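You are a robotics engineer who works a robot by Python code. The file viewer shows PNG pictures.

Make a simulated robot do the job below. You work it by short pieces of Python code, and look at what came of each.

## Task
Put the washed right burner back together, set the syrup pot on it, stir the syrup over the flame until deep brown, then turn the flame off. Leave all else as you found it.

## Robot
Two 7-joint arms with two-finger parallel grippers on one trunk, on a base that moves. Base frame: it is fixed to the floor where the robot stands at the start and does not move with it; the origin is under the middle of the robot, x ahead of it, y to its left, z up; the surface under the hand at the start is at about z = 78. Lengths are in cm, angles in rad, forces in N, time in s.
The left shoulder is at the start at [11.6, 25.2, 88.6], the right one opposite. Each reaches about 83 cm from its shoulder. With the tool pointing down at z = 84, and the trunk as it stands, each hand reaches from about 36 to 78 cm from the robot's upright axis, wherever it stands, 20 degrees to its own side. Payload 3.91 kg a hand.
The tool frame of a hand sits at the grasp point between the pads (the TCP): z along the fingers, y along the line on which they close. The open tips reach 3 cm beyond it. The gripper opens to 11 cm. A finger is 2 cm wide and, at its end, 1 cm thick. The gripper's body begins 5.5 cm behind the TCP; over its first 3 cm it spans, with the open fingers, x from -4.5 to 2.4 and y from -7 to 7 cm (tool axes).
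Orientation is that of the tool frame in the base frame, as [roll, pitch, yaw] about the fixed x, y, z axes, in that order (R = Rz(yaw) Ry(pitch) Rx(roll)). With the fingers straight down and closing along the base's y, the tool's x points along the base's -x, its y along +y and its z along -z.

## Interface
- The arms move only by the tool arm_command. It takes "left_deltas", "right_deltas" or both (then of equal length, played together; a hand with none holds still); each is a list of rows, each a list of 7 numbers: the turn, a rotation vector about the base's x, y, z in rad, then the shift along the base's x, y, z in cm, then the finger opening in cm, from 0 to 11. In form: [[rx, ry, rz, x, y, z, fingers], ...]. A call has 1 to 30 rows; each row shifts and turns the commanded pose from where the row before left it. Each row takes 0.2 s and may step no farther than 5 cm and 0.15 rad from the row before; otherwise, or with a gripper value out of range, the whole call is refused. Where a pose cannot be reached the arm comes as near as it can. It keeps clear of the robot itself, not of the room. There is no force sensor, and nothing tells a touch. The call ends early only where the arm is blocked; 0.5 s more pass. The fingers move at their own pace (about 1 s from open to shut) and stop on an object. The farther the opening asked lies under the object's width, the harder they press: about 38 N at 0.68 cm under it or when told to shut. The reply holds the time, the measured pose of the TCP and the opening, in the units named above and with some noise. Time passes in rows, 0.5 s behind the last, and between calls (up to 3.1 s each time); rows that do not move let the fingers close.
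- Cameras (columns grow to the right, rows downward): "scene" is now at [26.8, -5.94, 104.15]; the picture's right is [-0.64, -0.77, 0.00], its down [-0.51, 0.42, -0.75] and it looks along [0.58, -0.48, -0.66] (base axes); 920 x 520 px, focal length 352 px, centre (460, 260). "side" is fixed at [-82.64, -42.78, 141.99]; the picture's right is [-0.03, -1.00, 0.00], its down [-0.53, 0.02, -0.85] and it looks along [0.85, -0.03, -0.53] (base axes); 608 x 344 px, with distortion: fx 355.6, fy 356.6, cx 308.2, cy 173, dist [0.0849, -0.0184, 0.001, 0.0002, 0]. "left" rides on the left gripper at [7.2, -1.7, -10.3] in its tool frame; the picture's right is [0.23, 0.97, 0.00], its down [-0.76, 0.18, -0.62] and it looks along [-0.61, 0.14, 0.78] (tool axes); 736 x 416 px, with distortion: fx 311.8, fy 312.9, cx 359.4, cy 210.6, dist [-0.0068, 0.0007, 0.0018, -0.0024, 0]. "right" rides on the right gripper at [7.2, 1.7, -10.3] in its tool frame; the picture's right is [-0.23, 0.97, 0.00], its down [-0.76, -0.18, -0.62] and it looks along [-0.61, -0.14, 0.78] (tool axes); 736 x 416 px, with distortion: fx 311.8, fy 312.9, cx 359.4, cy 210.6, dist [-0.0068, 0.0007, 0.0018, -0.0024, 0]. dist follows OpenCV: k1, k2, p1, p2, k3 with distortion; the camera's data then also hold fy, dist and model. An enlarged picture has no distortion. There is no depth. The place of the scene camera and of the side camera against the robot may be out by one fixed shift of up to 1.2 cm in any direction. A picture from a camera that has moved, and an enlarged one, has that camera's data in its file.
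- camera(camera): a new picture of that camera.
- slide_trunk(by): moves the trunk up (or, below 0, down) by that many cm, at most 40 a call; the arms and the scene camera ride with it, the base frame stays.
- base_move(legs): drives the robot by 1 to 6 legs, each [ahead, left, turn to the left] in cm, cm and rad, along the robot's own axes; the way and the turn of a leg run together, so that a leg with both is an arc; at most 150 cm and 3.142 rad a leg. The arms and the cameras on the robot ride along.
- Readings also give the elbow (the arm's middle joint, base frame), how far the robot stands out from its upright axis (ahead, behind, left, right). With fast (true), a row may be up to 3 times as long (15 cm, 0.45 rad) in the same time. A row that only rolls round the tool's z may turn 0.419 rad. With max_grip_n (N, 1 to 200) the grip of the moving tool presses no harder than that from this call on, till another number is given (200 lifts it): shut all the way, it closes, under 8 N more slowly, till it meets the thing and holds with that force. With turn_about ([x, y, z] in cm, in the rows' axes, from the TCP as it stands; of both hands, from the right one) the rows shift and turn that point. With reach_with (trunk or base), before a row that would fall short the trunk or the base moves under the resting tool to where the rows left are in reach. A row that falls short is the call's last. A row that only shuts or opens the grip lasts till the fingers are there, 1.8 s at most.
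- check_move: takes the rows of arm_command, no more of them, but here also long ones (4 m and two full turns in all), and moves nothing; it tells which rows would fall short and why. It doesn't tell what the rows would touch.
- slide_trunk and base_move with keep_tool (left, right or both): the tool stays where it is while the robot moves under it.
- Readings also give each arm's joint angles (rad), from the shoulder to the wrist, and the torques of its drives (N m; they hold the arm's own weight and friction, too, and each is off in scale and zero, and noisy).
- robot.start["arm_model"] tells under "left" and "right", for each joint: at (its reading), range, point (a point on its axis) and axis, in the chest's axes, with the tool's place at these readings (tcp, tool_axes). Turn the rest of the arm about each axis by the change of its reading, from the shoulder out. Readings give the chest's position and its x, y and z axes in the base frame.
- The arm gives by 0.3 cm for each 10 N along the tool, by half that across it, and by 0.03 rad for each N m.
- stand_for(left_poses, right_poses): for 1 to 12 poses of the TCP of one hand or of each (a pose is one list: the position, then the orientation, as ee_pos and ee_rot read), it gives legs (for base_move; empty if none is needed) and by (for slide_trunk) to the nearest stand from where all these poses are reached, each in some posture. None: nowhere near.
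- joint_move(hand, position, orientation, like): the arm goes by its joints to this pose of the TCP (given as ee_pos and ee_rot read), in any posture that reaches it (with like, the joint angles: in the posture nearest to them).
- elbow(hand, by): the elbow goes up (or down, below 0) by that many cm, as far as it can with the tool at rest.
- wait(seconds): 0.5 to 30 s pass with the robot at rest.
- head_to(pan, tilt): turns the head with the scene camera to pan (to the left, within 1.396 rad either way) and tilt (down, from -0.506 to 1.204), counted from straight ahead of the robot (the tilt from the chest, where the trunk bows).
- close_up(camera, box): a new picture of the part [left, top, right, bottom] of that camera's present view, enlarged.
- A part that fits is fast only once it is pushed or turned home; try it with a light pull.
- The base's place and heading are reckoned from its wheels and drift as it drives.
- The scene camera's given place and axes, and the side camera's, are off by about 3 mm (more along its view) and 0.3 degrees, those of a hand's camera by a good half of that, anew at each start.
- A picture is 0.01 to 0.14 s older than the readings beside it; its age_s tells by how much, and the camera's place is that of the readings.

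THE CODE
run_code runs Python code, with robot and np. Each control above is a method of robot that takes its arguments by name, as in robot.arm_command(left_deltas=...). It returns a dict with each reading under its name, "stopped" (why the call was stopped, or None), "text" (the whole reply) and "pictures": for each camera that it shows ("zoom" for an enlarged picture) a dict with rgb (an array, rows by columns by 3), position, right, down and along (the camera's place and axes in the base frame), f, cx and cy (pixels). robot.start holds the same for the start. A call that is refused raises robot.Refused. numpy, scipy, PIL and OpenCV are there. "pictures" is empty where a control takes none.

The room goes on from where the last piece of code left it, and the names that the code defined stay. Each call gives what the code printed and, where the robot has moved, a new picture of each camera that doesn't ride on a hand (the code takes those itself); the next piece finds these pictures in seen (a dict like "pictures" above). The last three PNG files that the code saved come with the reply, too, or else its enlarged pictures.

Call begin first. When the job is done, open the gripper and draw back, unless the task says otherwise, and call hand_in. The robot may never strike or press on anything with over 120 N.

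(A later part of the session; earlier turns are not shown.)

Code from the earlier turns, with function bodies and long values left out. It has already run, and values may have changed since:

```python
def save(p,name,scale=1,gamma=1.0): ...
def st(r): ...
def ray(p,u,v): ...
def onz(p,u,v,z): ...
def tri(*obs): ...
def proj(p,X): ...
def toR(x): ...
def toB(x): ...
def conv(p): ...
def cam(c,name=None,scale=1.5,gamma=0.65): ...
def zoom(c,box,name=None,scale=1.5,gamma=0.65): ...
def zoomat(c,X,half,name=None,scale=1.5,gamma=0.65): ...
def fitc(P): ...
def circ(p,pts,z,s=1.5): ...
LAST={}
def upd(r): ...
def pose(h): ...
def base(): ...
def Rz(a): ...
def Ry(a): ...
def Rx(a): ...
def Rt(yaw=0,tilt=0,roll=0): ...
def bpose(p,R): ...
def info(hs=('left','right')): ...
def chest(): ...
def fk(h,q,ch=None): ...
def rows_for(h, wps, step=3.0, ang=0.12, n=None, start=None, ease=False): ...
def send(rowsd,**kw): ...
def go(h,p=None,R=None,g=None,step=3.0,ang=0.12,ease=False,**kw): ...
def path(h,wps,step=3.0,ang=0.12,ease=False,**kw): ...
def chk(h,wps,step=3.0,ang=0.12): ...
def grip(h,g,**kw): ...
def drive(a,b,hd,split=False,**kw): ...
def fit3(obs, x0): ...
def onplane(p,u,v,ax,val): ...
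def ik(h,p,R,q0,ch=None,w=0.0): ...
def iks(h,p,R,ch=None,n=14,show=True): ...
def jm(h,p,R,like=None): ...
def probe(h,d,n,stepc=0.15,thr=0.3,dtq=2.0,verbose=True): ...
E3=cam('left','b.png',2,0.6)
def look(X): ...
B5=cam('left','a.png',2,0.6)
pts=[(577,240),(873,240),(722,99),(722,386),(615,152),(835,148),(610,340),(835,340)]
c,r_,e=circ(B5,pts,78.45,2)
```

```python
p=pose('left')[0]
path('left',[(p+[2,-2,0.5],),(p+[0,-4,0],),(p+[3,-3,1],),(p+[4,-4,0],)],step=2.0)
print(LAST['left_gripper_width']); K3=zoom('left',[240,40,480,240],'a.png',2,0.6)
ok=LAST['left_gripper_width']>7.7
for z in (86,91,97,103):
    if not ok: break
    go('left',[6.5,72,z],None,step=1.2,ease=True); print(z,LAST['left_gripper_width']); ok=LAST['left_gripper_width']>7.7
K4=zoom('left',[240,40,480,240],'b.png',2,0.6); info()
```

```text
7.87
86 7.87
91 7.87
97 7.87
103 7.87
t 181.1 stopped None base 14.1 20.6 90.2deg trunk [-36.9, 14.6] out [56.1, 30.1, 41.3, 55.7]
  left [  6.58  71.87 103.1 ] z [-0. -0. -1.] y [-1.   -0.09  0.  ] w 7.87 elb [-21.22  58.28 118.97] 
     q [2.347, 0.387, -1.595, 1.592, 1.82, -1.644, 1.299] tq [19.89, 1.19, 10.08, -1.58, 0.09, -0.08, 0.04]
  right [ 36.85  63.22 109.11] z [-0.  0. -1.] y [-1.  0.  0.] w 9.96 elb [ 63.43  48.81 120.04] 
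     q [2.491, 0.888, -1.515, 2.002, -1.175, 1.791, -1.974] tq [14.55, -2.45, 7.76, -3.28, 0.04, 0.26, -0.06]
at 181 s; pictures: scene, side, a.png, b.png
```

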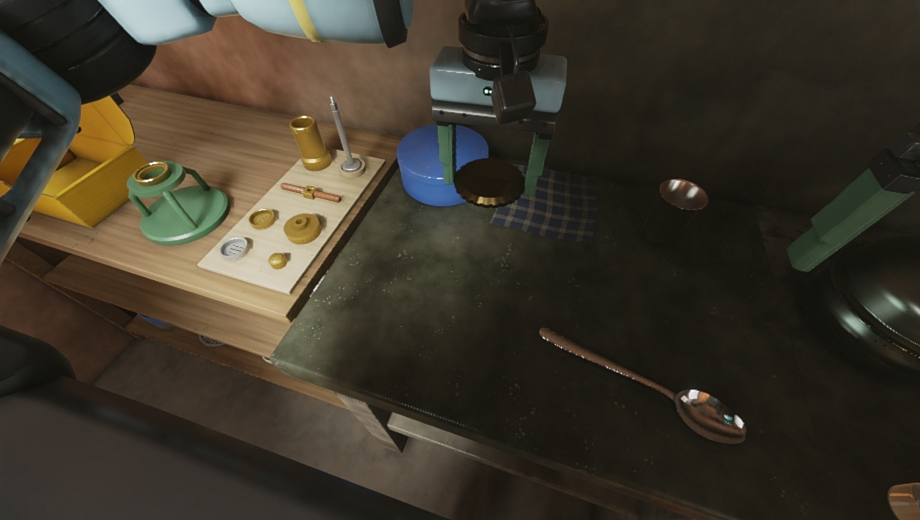

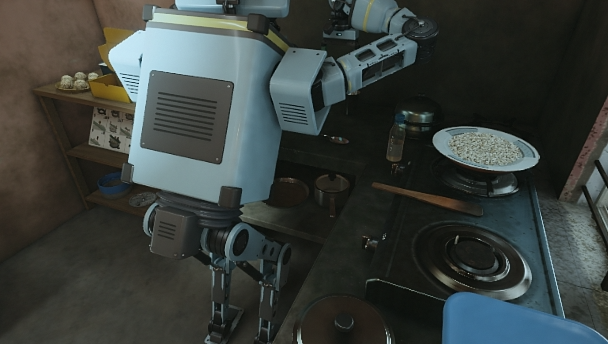

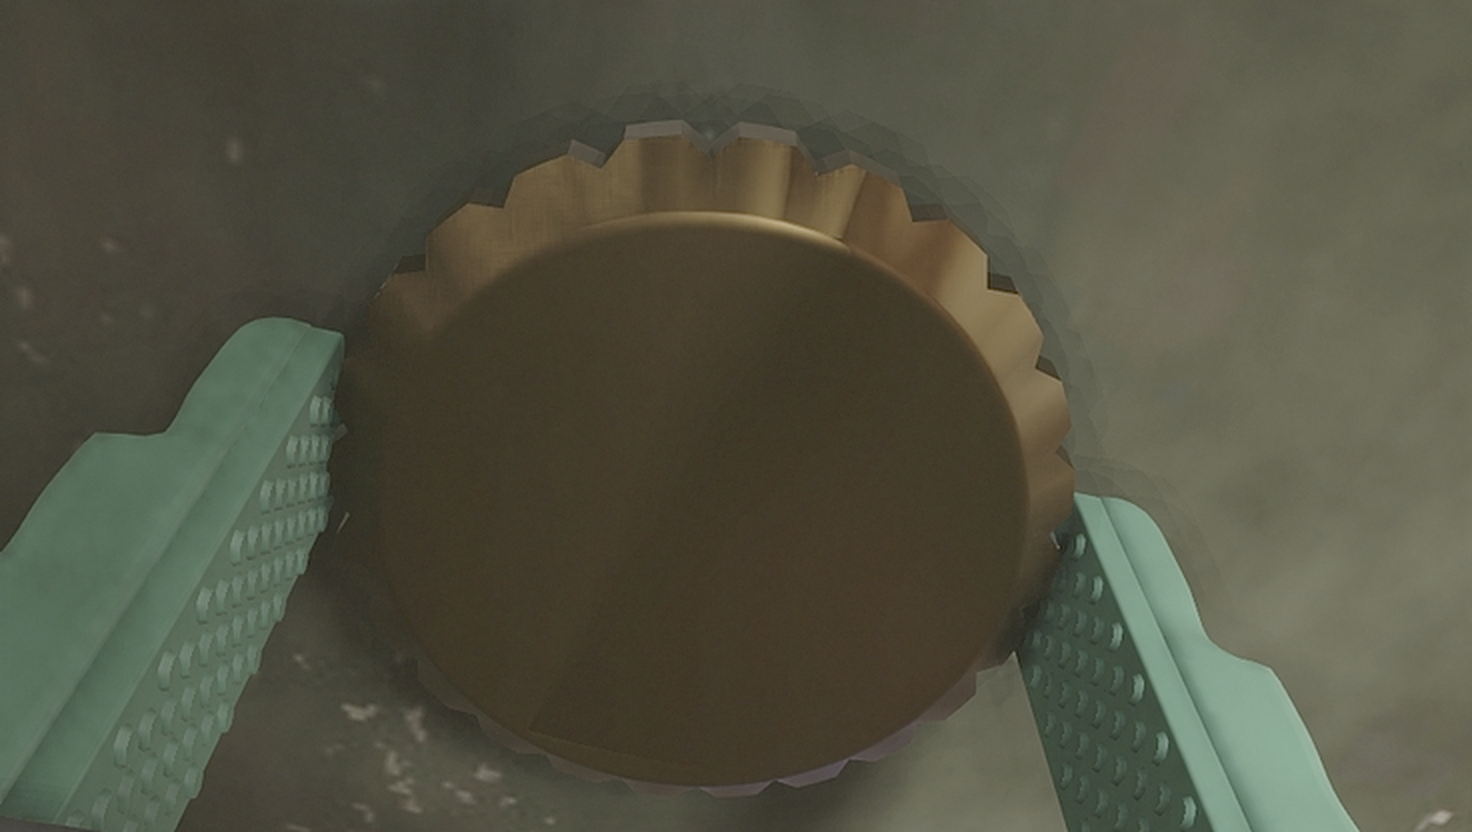

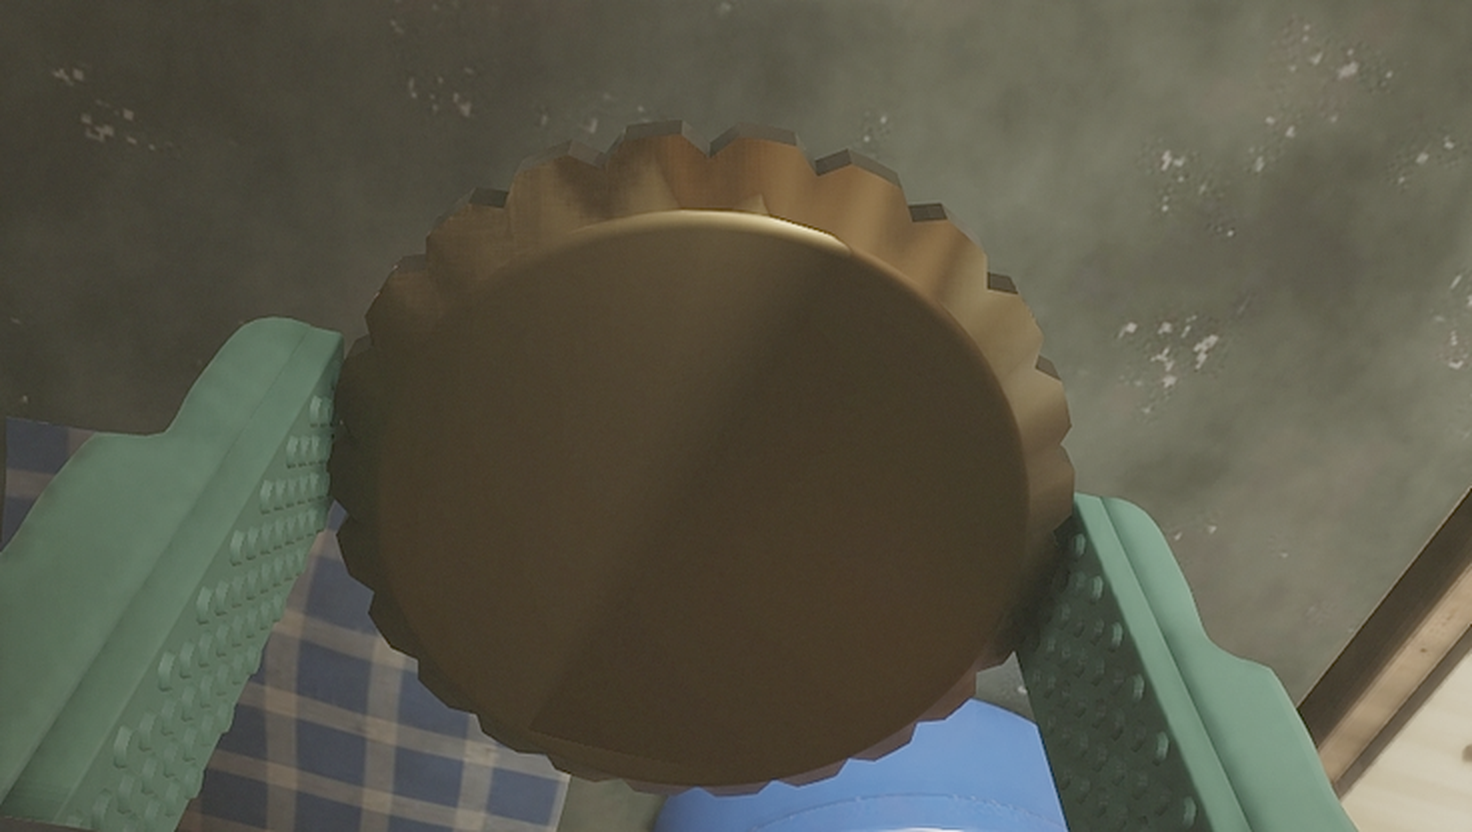

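```python
drive(14,20.6,0); print(LAST['left_gripper_width'])
if LAST['left_gripper_width']>7.7:
    drive(26,3,0); info()
    look([85,7,87])
    K5=cam('left','a.png',2,0.65)
```

```text
7.87
t 187.7 stopped None base 25.7 2.5 0.4deg trunk [-37.1, 14.3] out [56.1, 30.0, 41.3, 55.8]
  left [ 77.01  10.24 102.94] z [-0.  0. -1.] y [-0.1  1.   0. ] w 7.87 elb [ 63.24  37.9  119.05] 
     q [2.349, 0.387, -1.593, 1.592, 1.82, -1.644, 1.299] tq [19.52, 1.12, 10.04, -2.13, 0.11, -0.1, -0.01]
  right [ 68.56 -20.09 109.22] z [ 0.  0. -1.] y [-0.01  1.    0.  ] w 9.96 elb [ 54.44 -46.66 120.11] 
     q [2.492, 0.888, -1.515, 2.002, -1.173, 1.792, -1.974] tq [14.52, -3.06, 7.73, -3.59, 0.0, 0.13, -0.15]
at 189 s; pictures: scene, side, a.png
```

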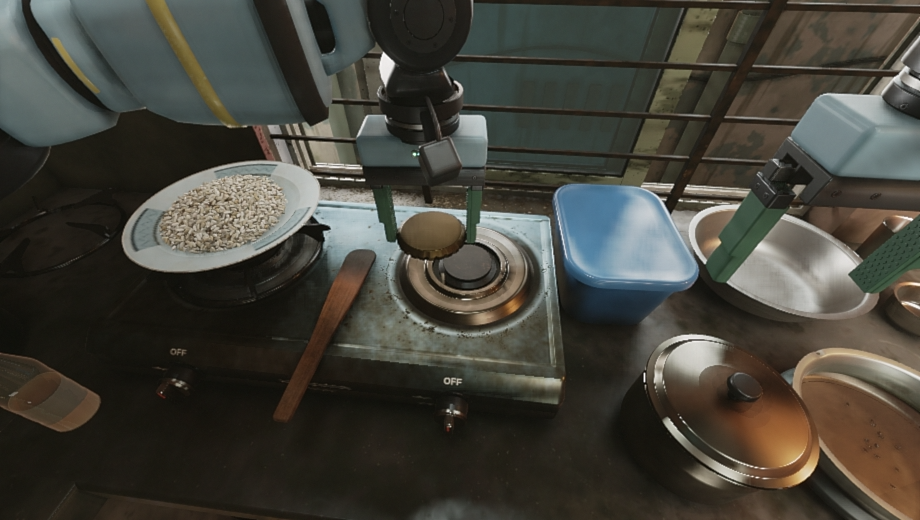

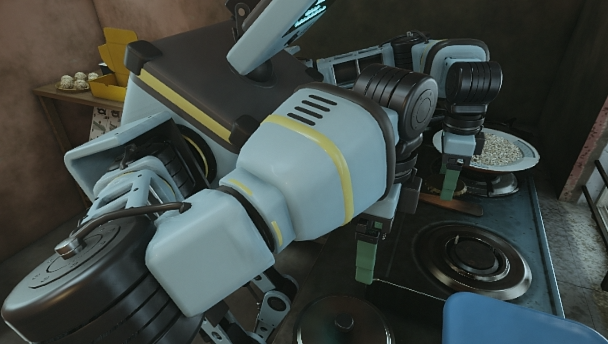

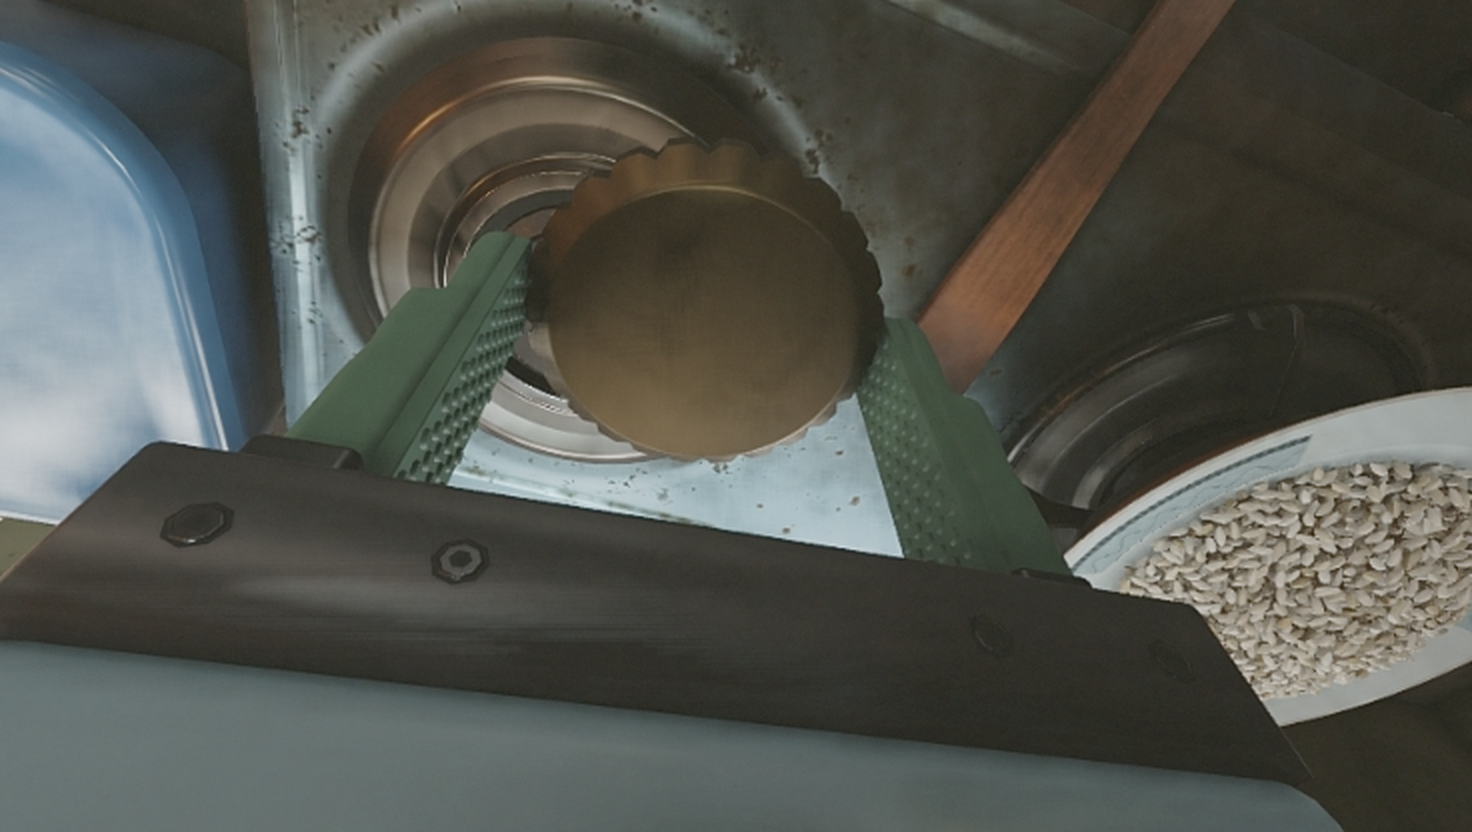

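```python
C3=zoomat('scene',[84,7.4,88],75,'a.png')
pL,RL=pose('left')
K4b=zoom('left',[240,40,480,240])
c,r_,e=circ(K4b,[(655,135),(768,138),(1068,425),(1074,478),(668,795),(732,795),(330,470),(340,385),(445,215),(965,230),(930,722),(440,690)],pL[2]-3+0.45,2); print(c-pL[:2],r_,e)
capoff=RL.T@(np.r_[c,pL[2]]-pL); print('cap off',capoff)
print('tray outer by left cam',circ(K5,[(560,37),(690,95),(440,70),(362,170),(350,250),(640,463),(540,455)],86.3,2))
go('left',[84,13,98],Rt(0,0),step=1.5,ease=True)
K6=cam('left','b.png',2,0.65)
```

```text
[ 0.15 -0.2 ] 4.2096557182517635 0.06123489784538716
cap off [-0.13 -0.21 -0.  ]
tray outer by left cam (array([85.34,  6.38]), np.float64(10.630729620090907), np.float64(0.27127199995854845))
at 191 s; pictures: scene, side, a.png, b.png
```

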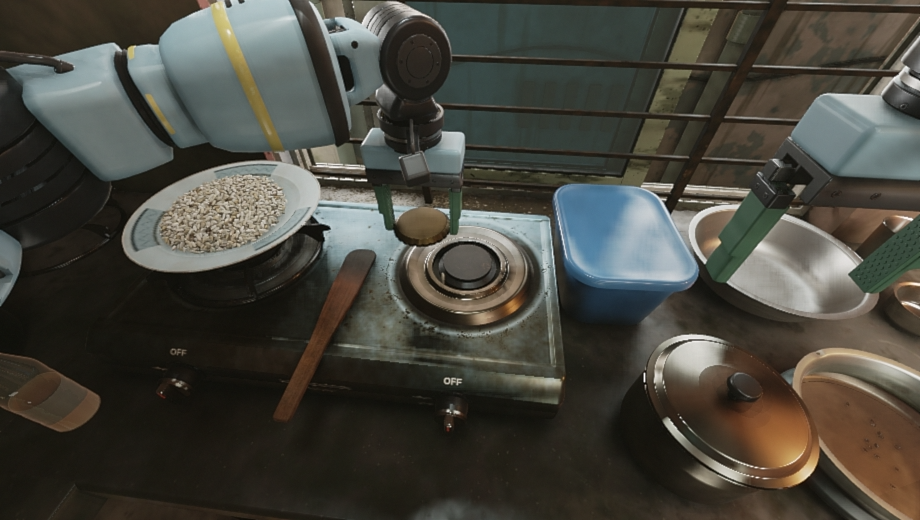

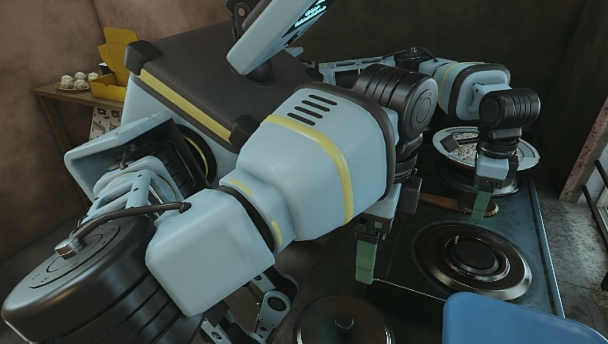

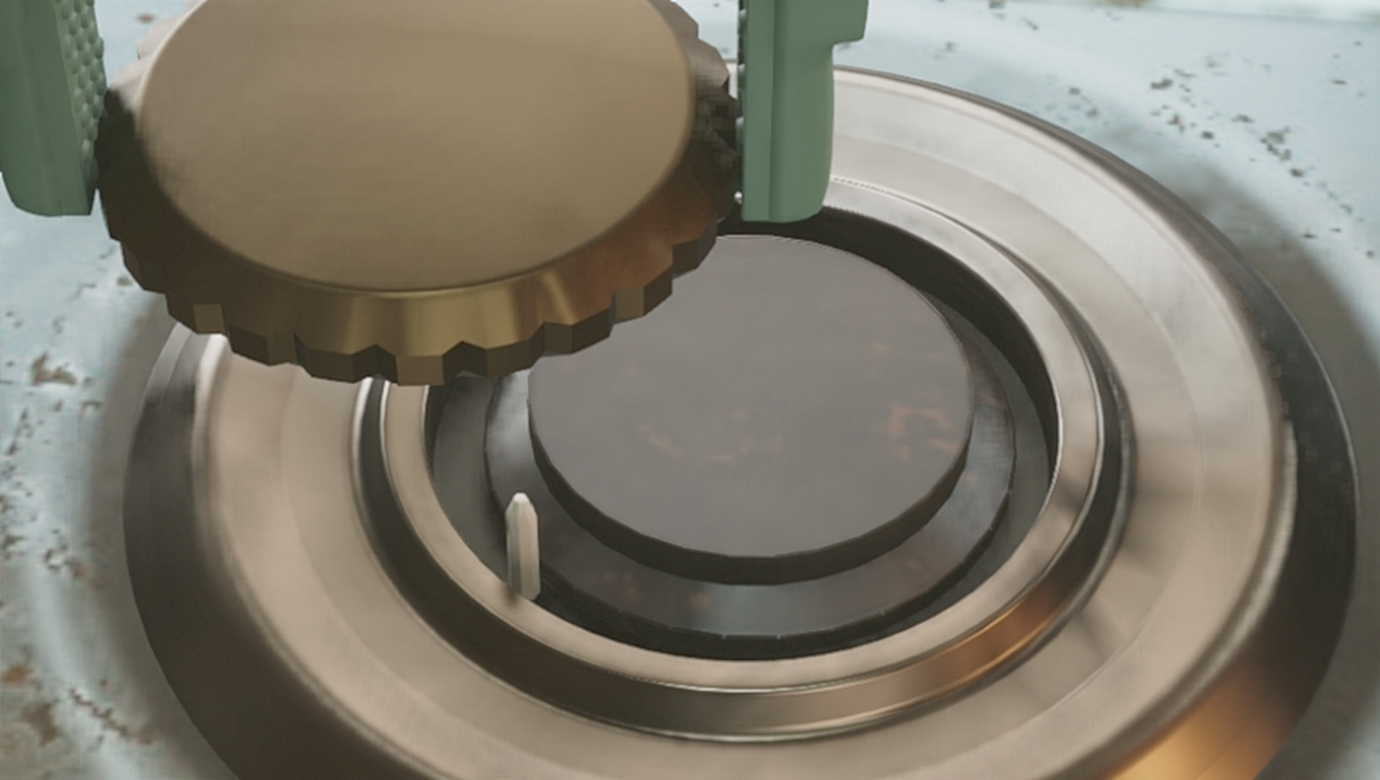

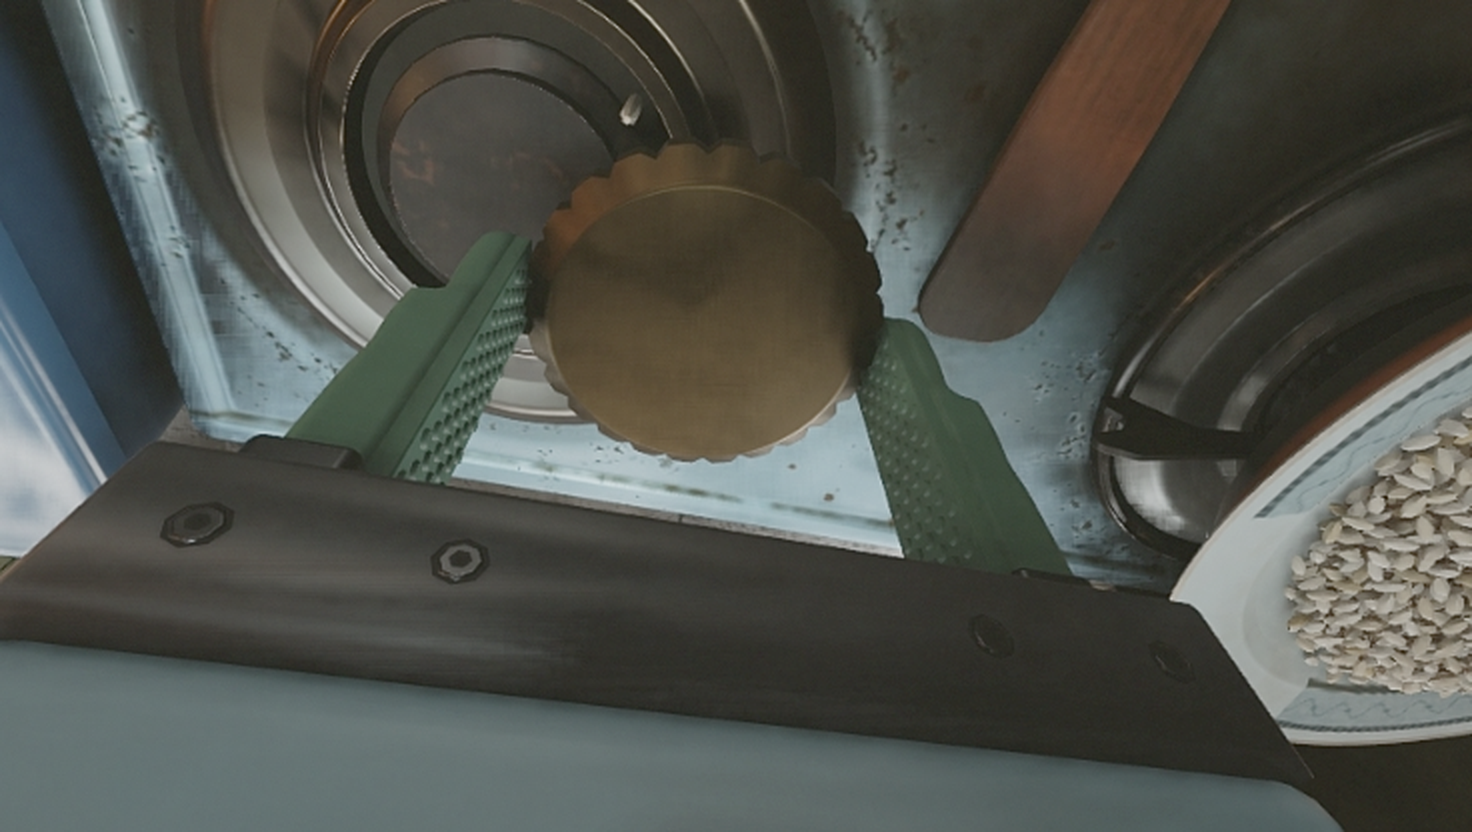

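```python
pL,RL=pose('left')
for sy in (-1,1):
    for sx in (1,-1): print(sy,sx,2*proj(K6,pL+RL@np.array([sx*1.0,sy*9.97/2,3]))[0], 2*proj(K6,pL+RL@np.array([sx*1.0,sy*7.87/2,3]))[0])
b6=[(389,170),(415,103),(490,71),(560,92),(608,150),(405,232),(440,275)]
for z in (87.4,87.7,88.0): print('left cam',z,circ(K6,b6,z,2))
b3=[(529,395),(973,390),(750,235),(755,557),(600,515),(900,515),(900,278)]
for z in (87.4,87.7,88): print('scene',z,circ(C3,b3,z))
# cap seen by scene (TCP was at 77.01,10.24,102.94)
cb3=[(420,358),(330,352),(500,350),(600,318),(690,245),(735,150),(140,262),(100,180),(200,305)]
for z in (100.1,100.4,100.7): print('cap scene',z,circ(C3,cb3,z))
print('pin',tri((K6,628/2,119/2),(C3,521/1.5,495/1.5)))
```

```text
-1 1 [507.3  236.46] [554.83 246.69]
-1 -1 [505.31 314.02] [549.12 322.71]
1 1 [920.49 326.43] [880.78 317.68]
1 -1 [888.81 390.72] [851.68 383.23]
left cam 87.4 (array([85.53,  6.25]), np.float64(4.0044782989700325), np.float64(0.1035229745892039))
left cam 87.7 (array([85.41,  6.32]), np.float64(3.947650319326461), np.float64(0.10205386899103974))
left cam 88.0 (array([85.28,  6.39]), np.float64(3.890822339681384), np.float64(0.10058476339068845))
scene 87.4 (array([84.81,  6.47]), np.float64(3.77090085401588), np.float64(0.030639117451615405))
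scene 87.7 (array([84.52,  6.45]), np.float64(3.7423478440161335), np.float64(0.030407120095091944))
scene 88 (array([84.23,  6.43]), np.float64(3.713794834017695), np.float64(0.030175122736747717))
cap scene 100.1 (array([76.68, 10.04]), np.float64(3.9614943425012954), np.float64(0.05404993646519296))
cap scene 100.4 (array([76.35,  9.97]), np.float64(3.9173469315524607), np.float64(0.05344759690624734))
cap scene 100.7 (array([76.02,  9.89]), np.float64(3.8731995206030922), np.float64(0.05284525734687806))
pin (array([81.83,  9.84, 87.63]), [0.12, 0.12])
at 191 s; pictures: none, as the robot has not moved
```

```python
go('left',[85.2,6.6,95],Rt(0,0),step=1.5,ease=True); go('left',[85.2,6.6,91.4],None,step=0.8,ease=True); info(['left'])
C4=zoomat('scene',[85,6.5,88],75,'a.png')
K7=zoom('left',[200,0,520,280],'b.png',2,0.65)
sdz=zoom('side',[420,205,535,290],'c.png',2,0.6)
```

```text
t 194.9 stopped None base 25.7 2.5 0.4deg trunk [-37.1, 14.3] out [64.5, 30.0, 34.9, 55.7]
  left [85.18  6.61 91.36] z [ 0.  0. -1.] y [0. 1. 0.] w 7.87 elb [ 65.69  30.59 112.14] 
     q [2.129, 0.168, -1.677, 1.168, 1.655, -1.499, 0.984] tq [22.43, 1.61, 9.22, -0.29, 0.02, 0.03, 0.04]
at 195 s; pictures: scene, side, a.png, b.png, c.png
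```

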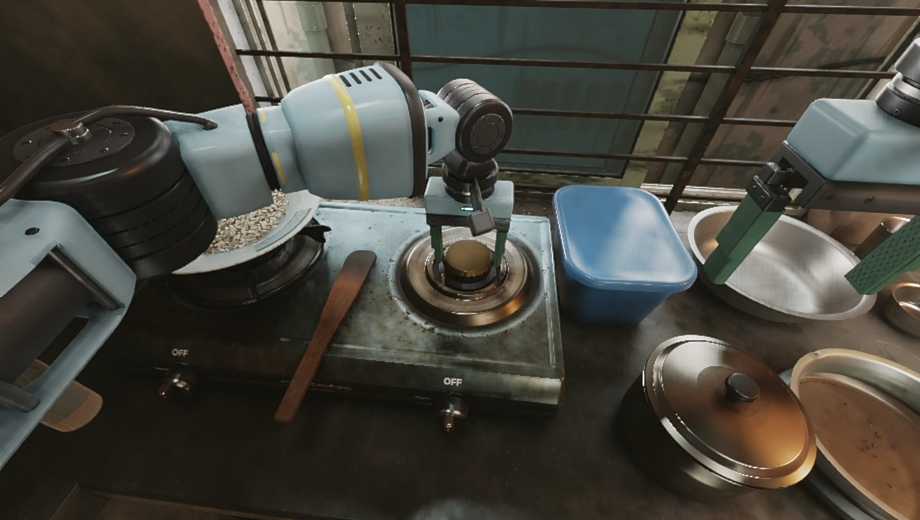

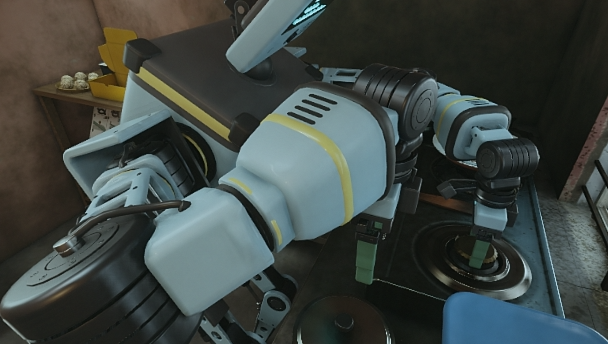

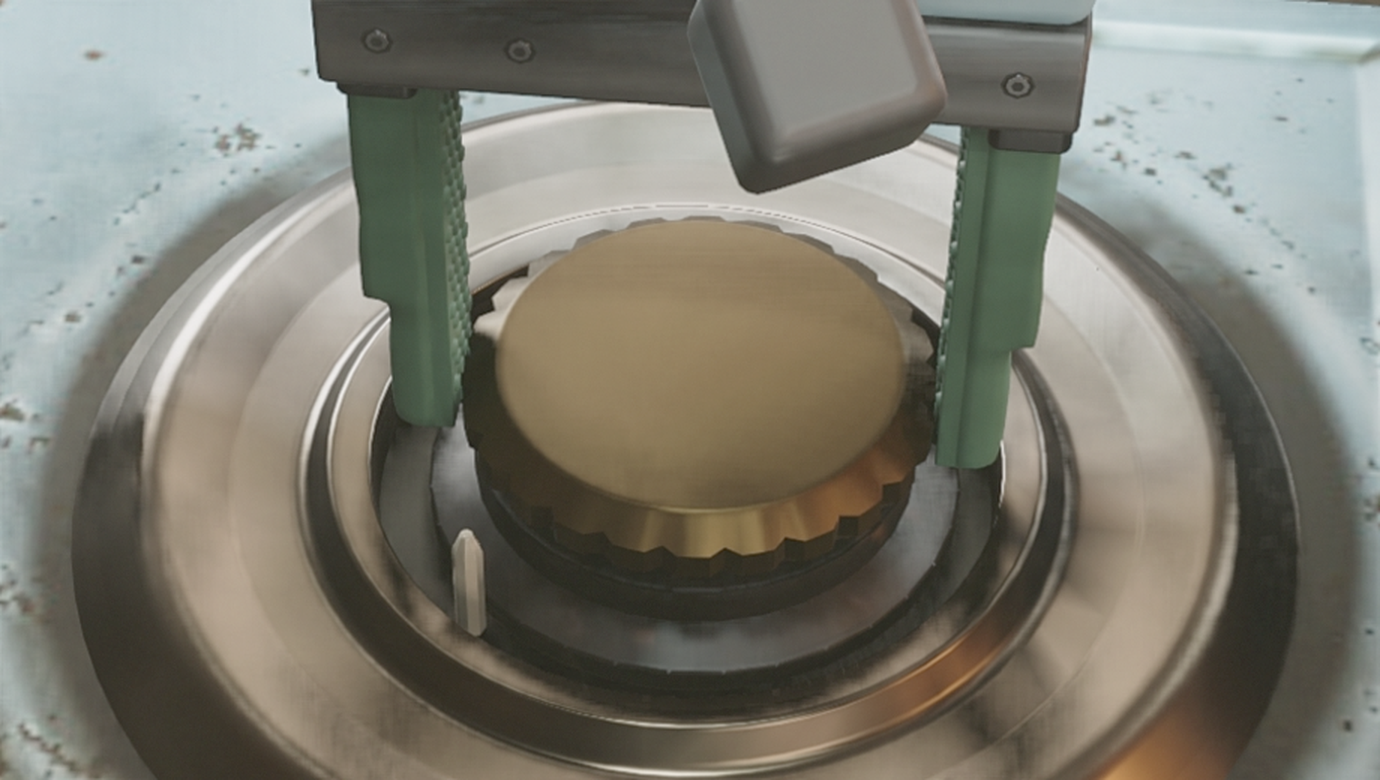

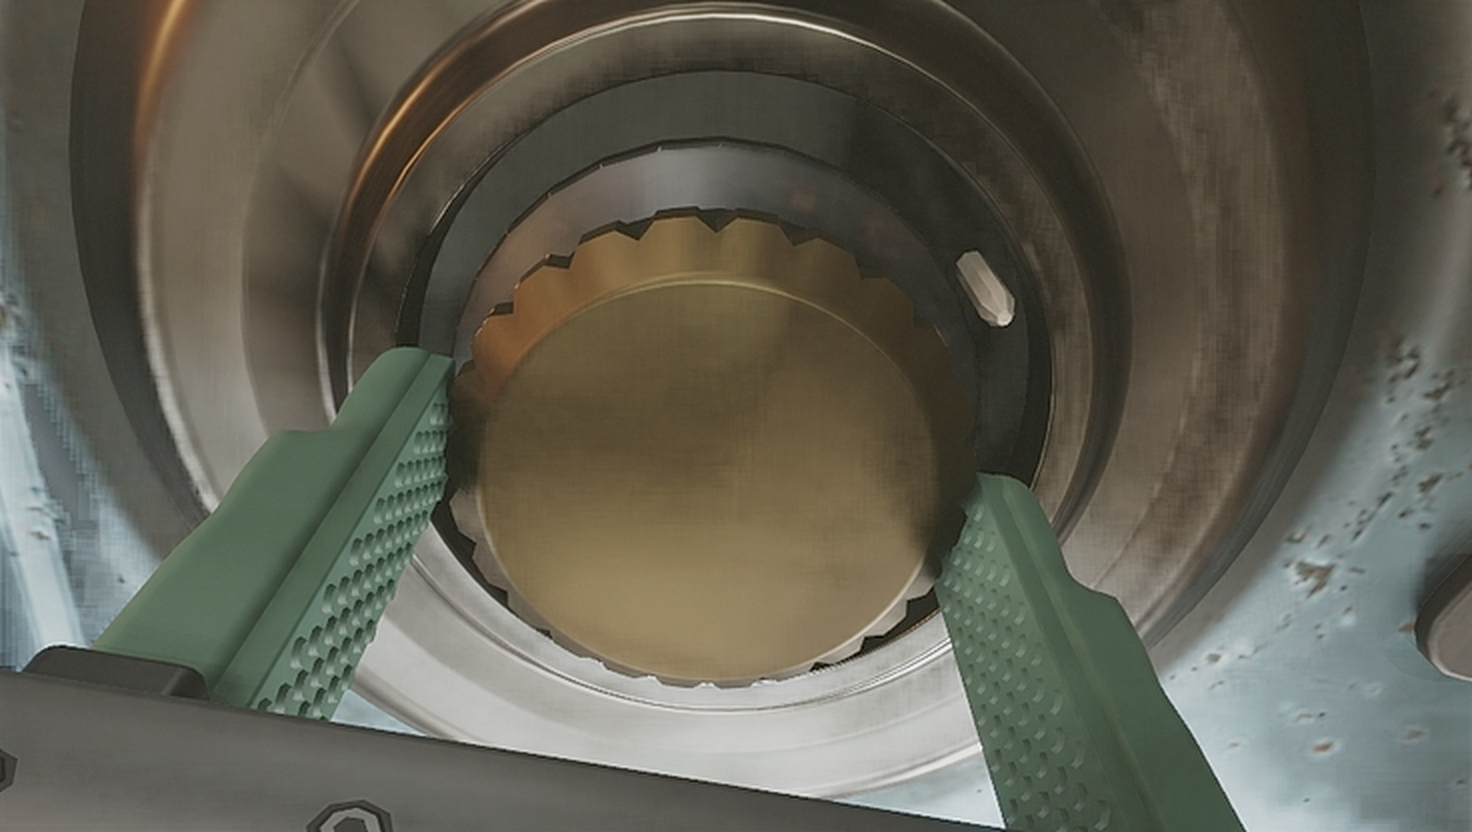

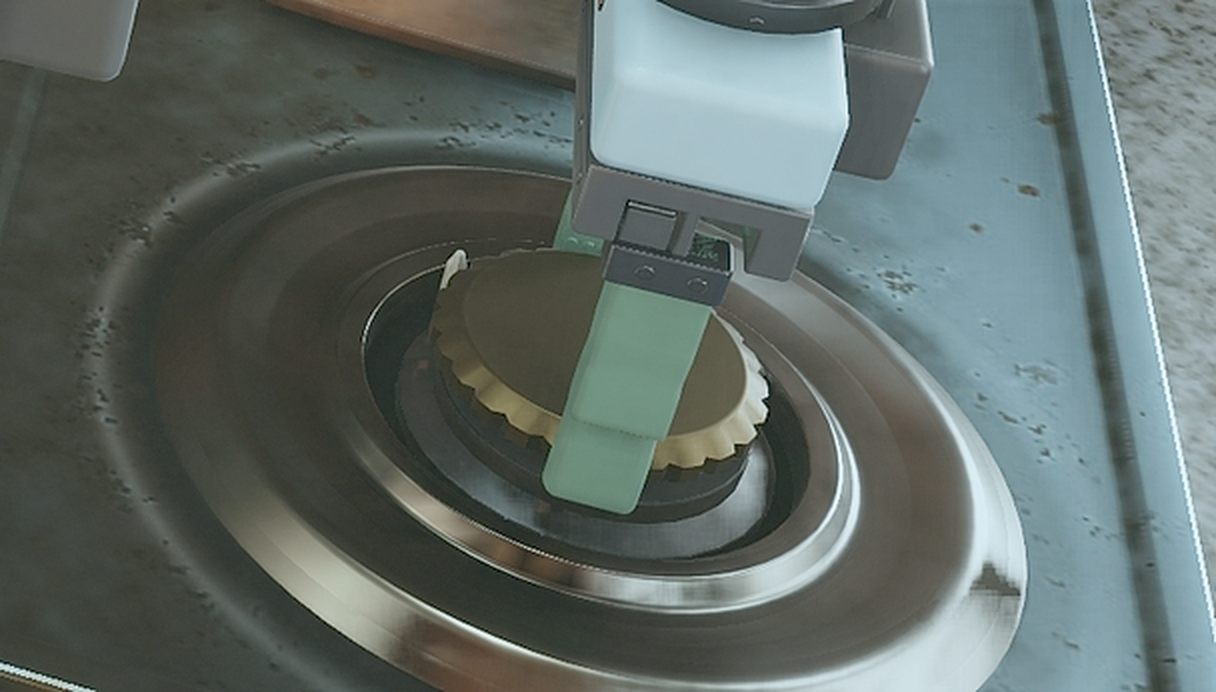

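```python
send({'left':[[0,0,0]+[float(x) for x in toB([0,0.05,0])]+[0.0]]})
probe('left',[0,0,-1],10,stepc=0.12,thr=0.25,dtq=1.8)
C4=zoomat('scene',[85,6.5,88],75,'a.png')
K7=zoom('left',[200,0,520,280],'b.png',2,0.65)
sdz=zoom('side',[420,205,535,290],'c.png',2,0.6)
```

```text
1 [85.09  6.78 91.34] lag 0.07 [ 0.14 -0.5  -0.09 -0.54 -0.03  0.03 -0.01]
2 [85.3   6.66 91.08] lag -0.07 [ 0.56 -0.37 -0.19 -0.69 -0.09  0.01  0.01]
3 [85.13  6.74 91.  ] lag -0.03 [ 0.2   0.19 -0.09 -0.37 -0.1   0.07  0.06]
4 [85.08  6.75 90.87] lag -0.04 [ 0.35 -0.46 -0.07 -0.34 -0.07  0.02  0.02]
5 [85.09  6.76 90.84] lag 0.05 [ 0.11 -0.8  -0.11 -0.64 -0.02 -0.02 -0.03]
6 [85.09  6.79 90.67] lag 0.00 [ 0.58 -0.87 -0.32 -0.55 -0.05 -0.06  0.03]
7 [85.11  6.74 90.67] lag 0.12 [-1.26 -1.02 -0.29 -0.55  0.07  0.12 -0.08]
8 [85.11  6.74 90.67] lag 0.24 [-3.   -0.17 -0.88 -0.1   0.    0.15 -0.1 ]
at 199 s; pictures: scene, side, a.png, b.png, c.png
```

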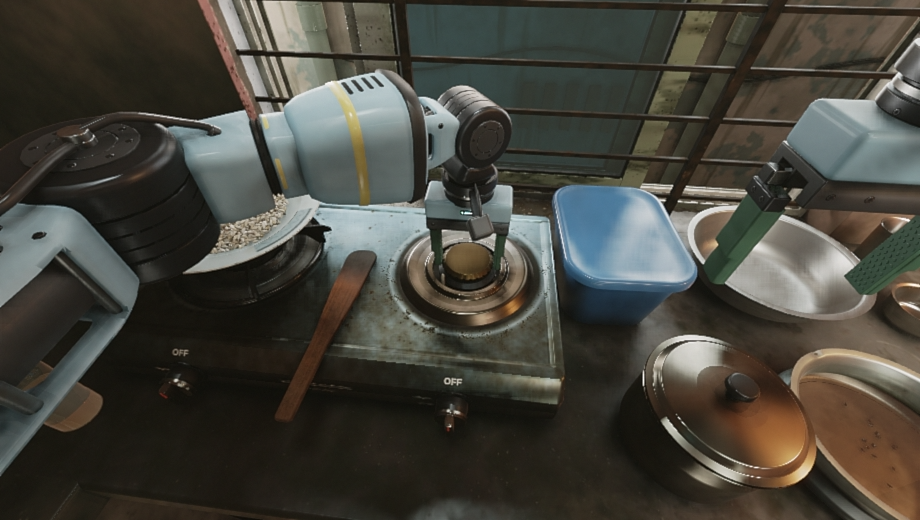

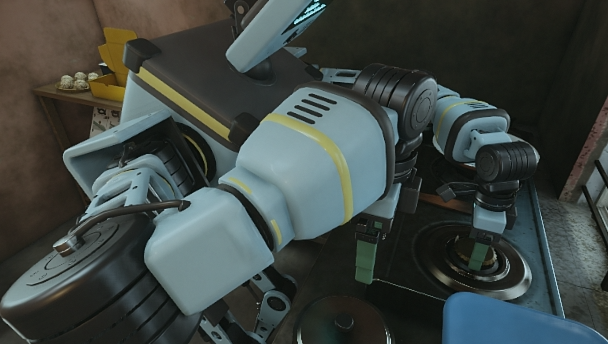

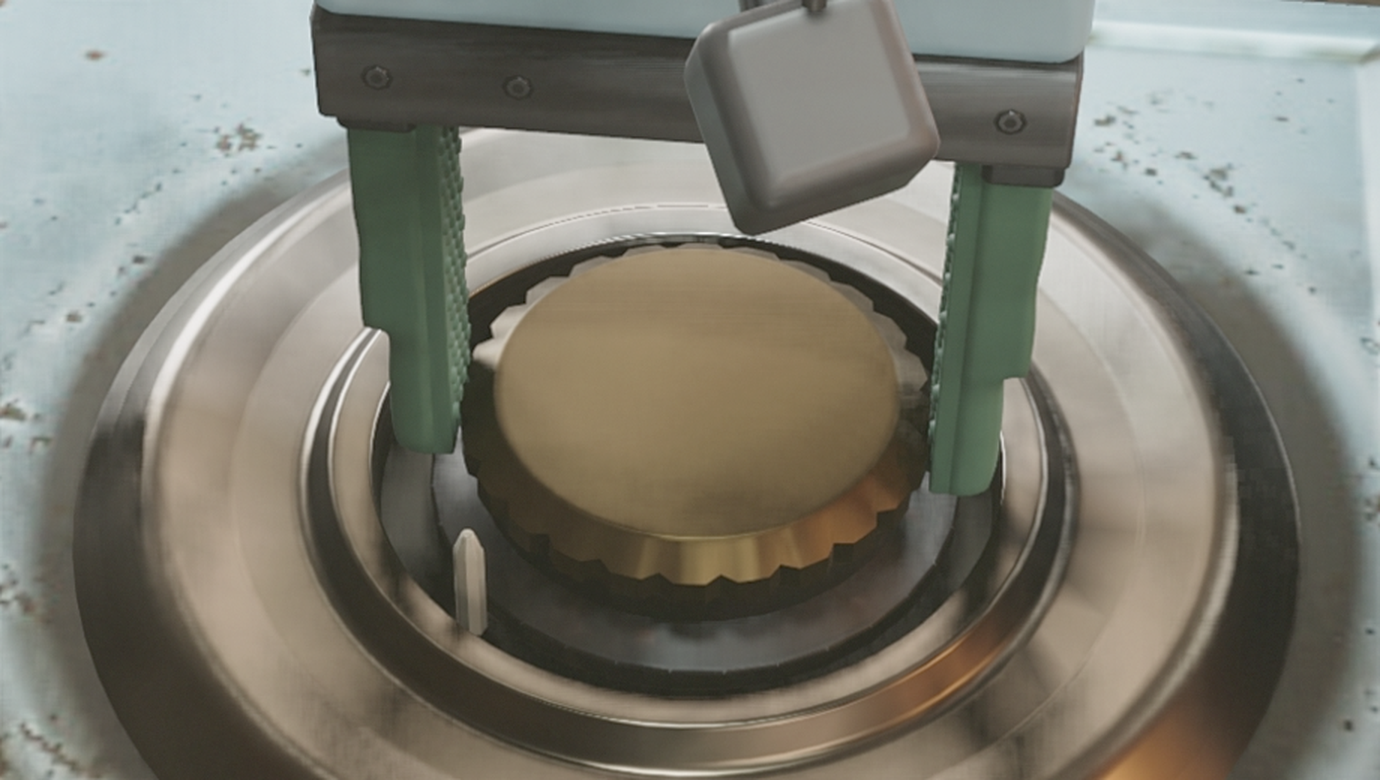

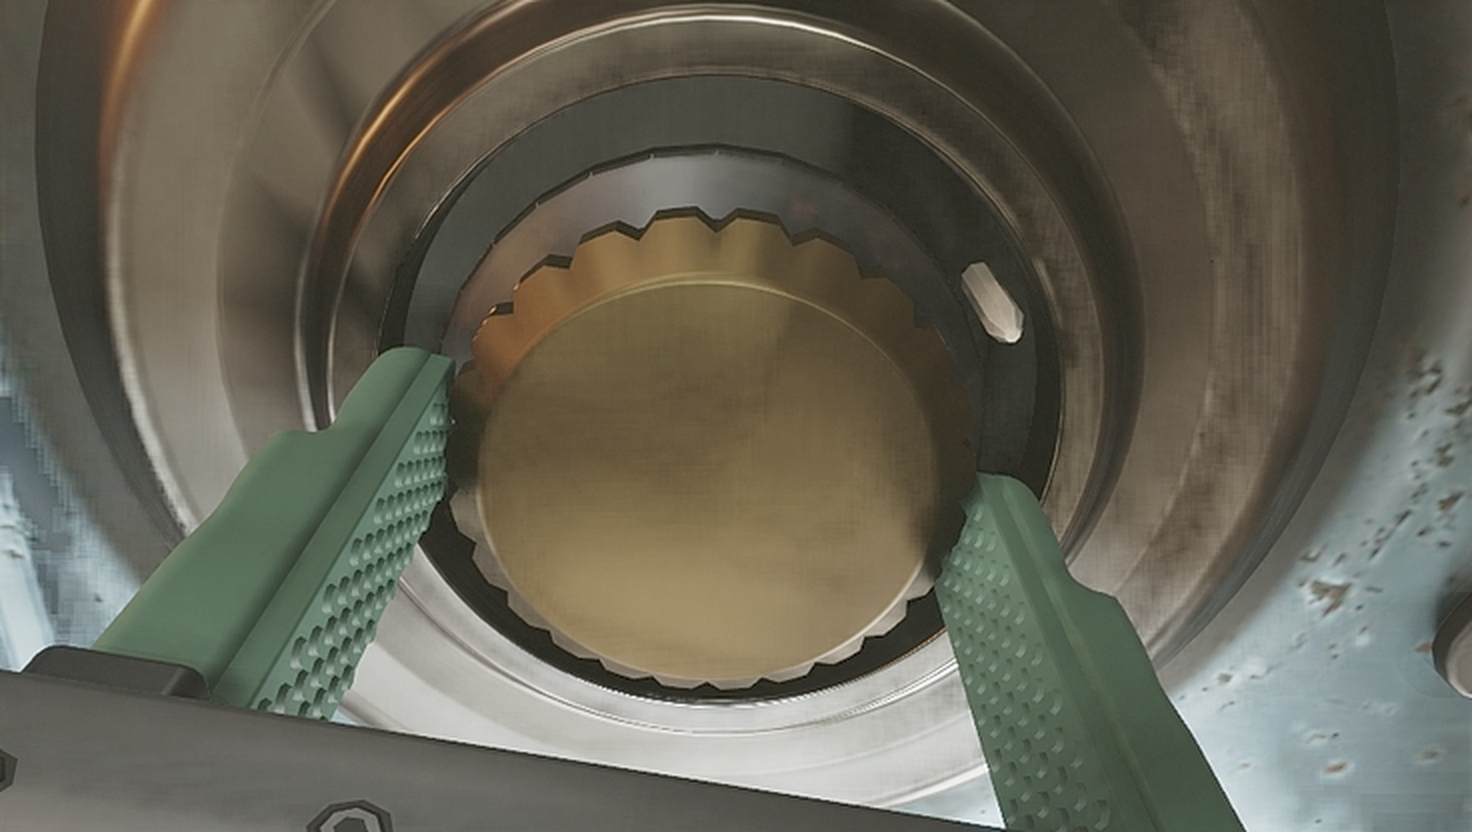

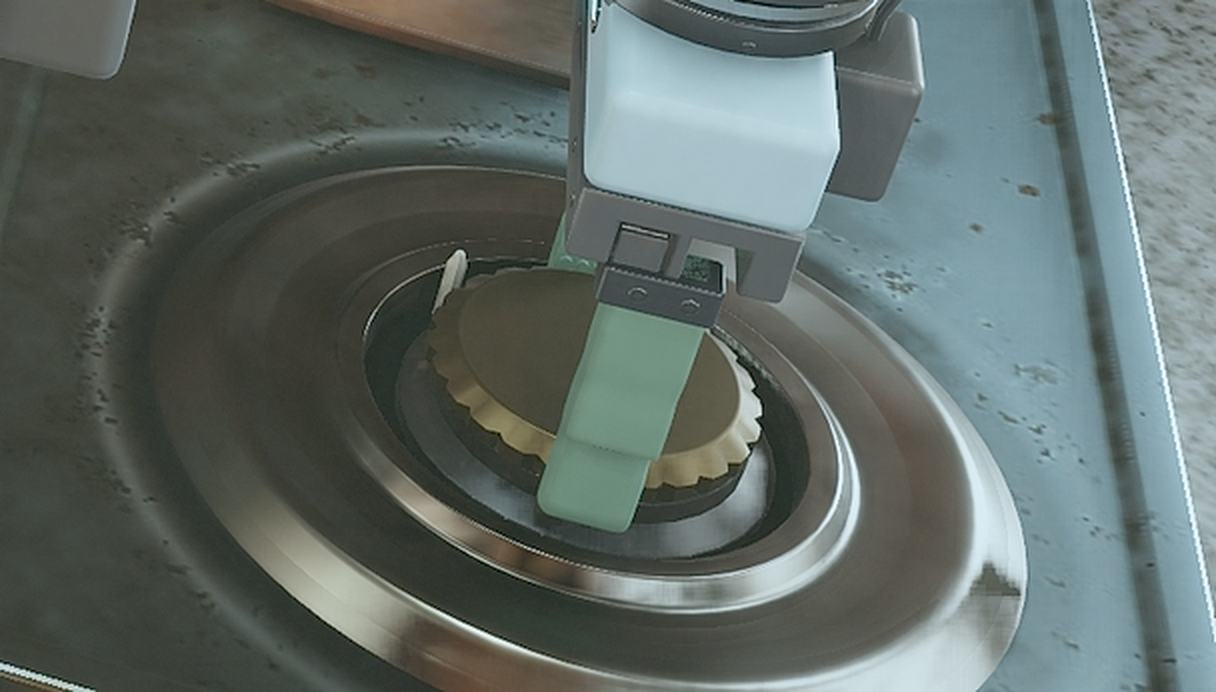

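```python
send({'left':[[0,0,0,0,0,0.2,0.0]]})
grip('left',8.6); p=pose('left')[0]; go('left',p+[0,0,3],None,step=1); go('left',[82,12,108],None,step=2.5)
C5=zoomat('scene',[85,6.5,88],75,'a.png')
sdz=zoom('side',[420,205,535,290],'b.png',2,0.6)
go('left',[66,22,112],Rt(0,10)); info()
look([90,92,80]); G1=cam('scene'); G2=zoomat('scene',[88,85,82],140,'c.png',gamma=0.5)
```

```text
t 204.7 stopped None base 25.7 2.5 0.4deg trunk [-37.1, 14.3] out [47.4, 30.1, 54.6, 55.7]
  left [ 65.84  22.1  111.94] z [ 0.18 -0.   -0.98] y [-0.01  1.   -0.01] w 8.56 elb [ 54.19  50.57 121.72] 
     q [2.553, 0.833, -1.431, 2.122, 1.932, -1.759, 1.337] tq [12.46, -1.51, 8.01, -3.64, -0.03, -0.06, 0.0]
  right [ 68.52 -20.06 109.26] z [ 0.  0. -1.] y [-0.01  1.    0.  ] w 9.96 elb [ 54.37 -46.56 120.19] 
     q [2.496, 0.888, -1.511, 2.0, -1.171, 1.794, -1.974] tq [14.36, -3.16, 7.65, -3.38, -0.03, 0.2, -0.08]
at 206 s; pictures: scene, side, a.png, b.png, c.png
```

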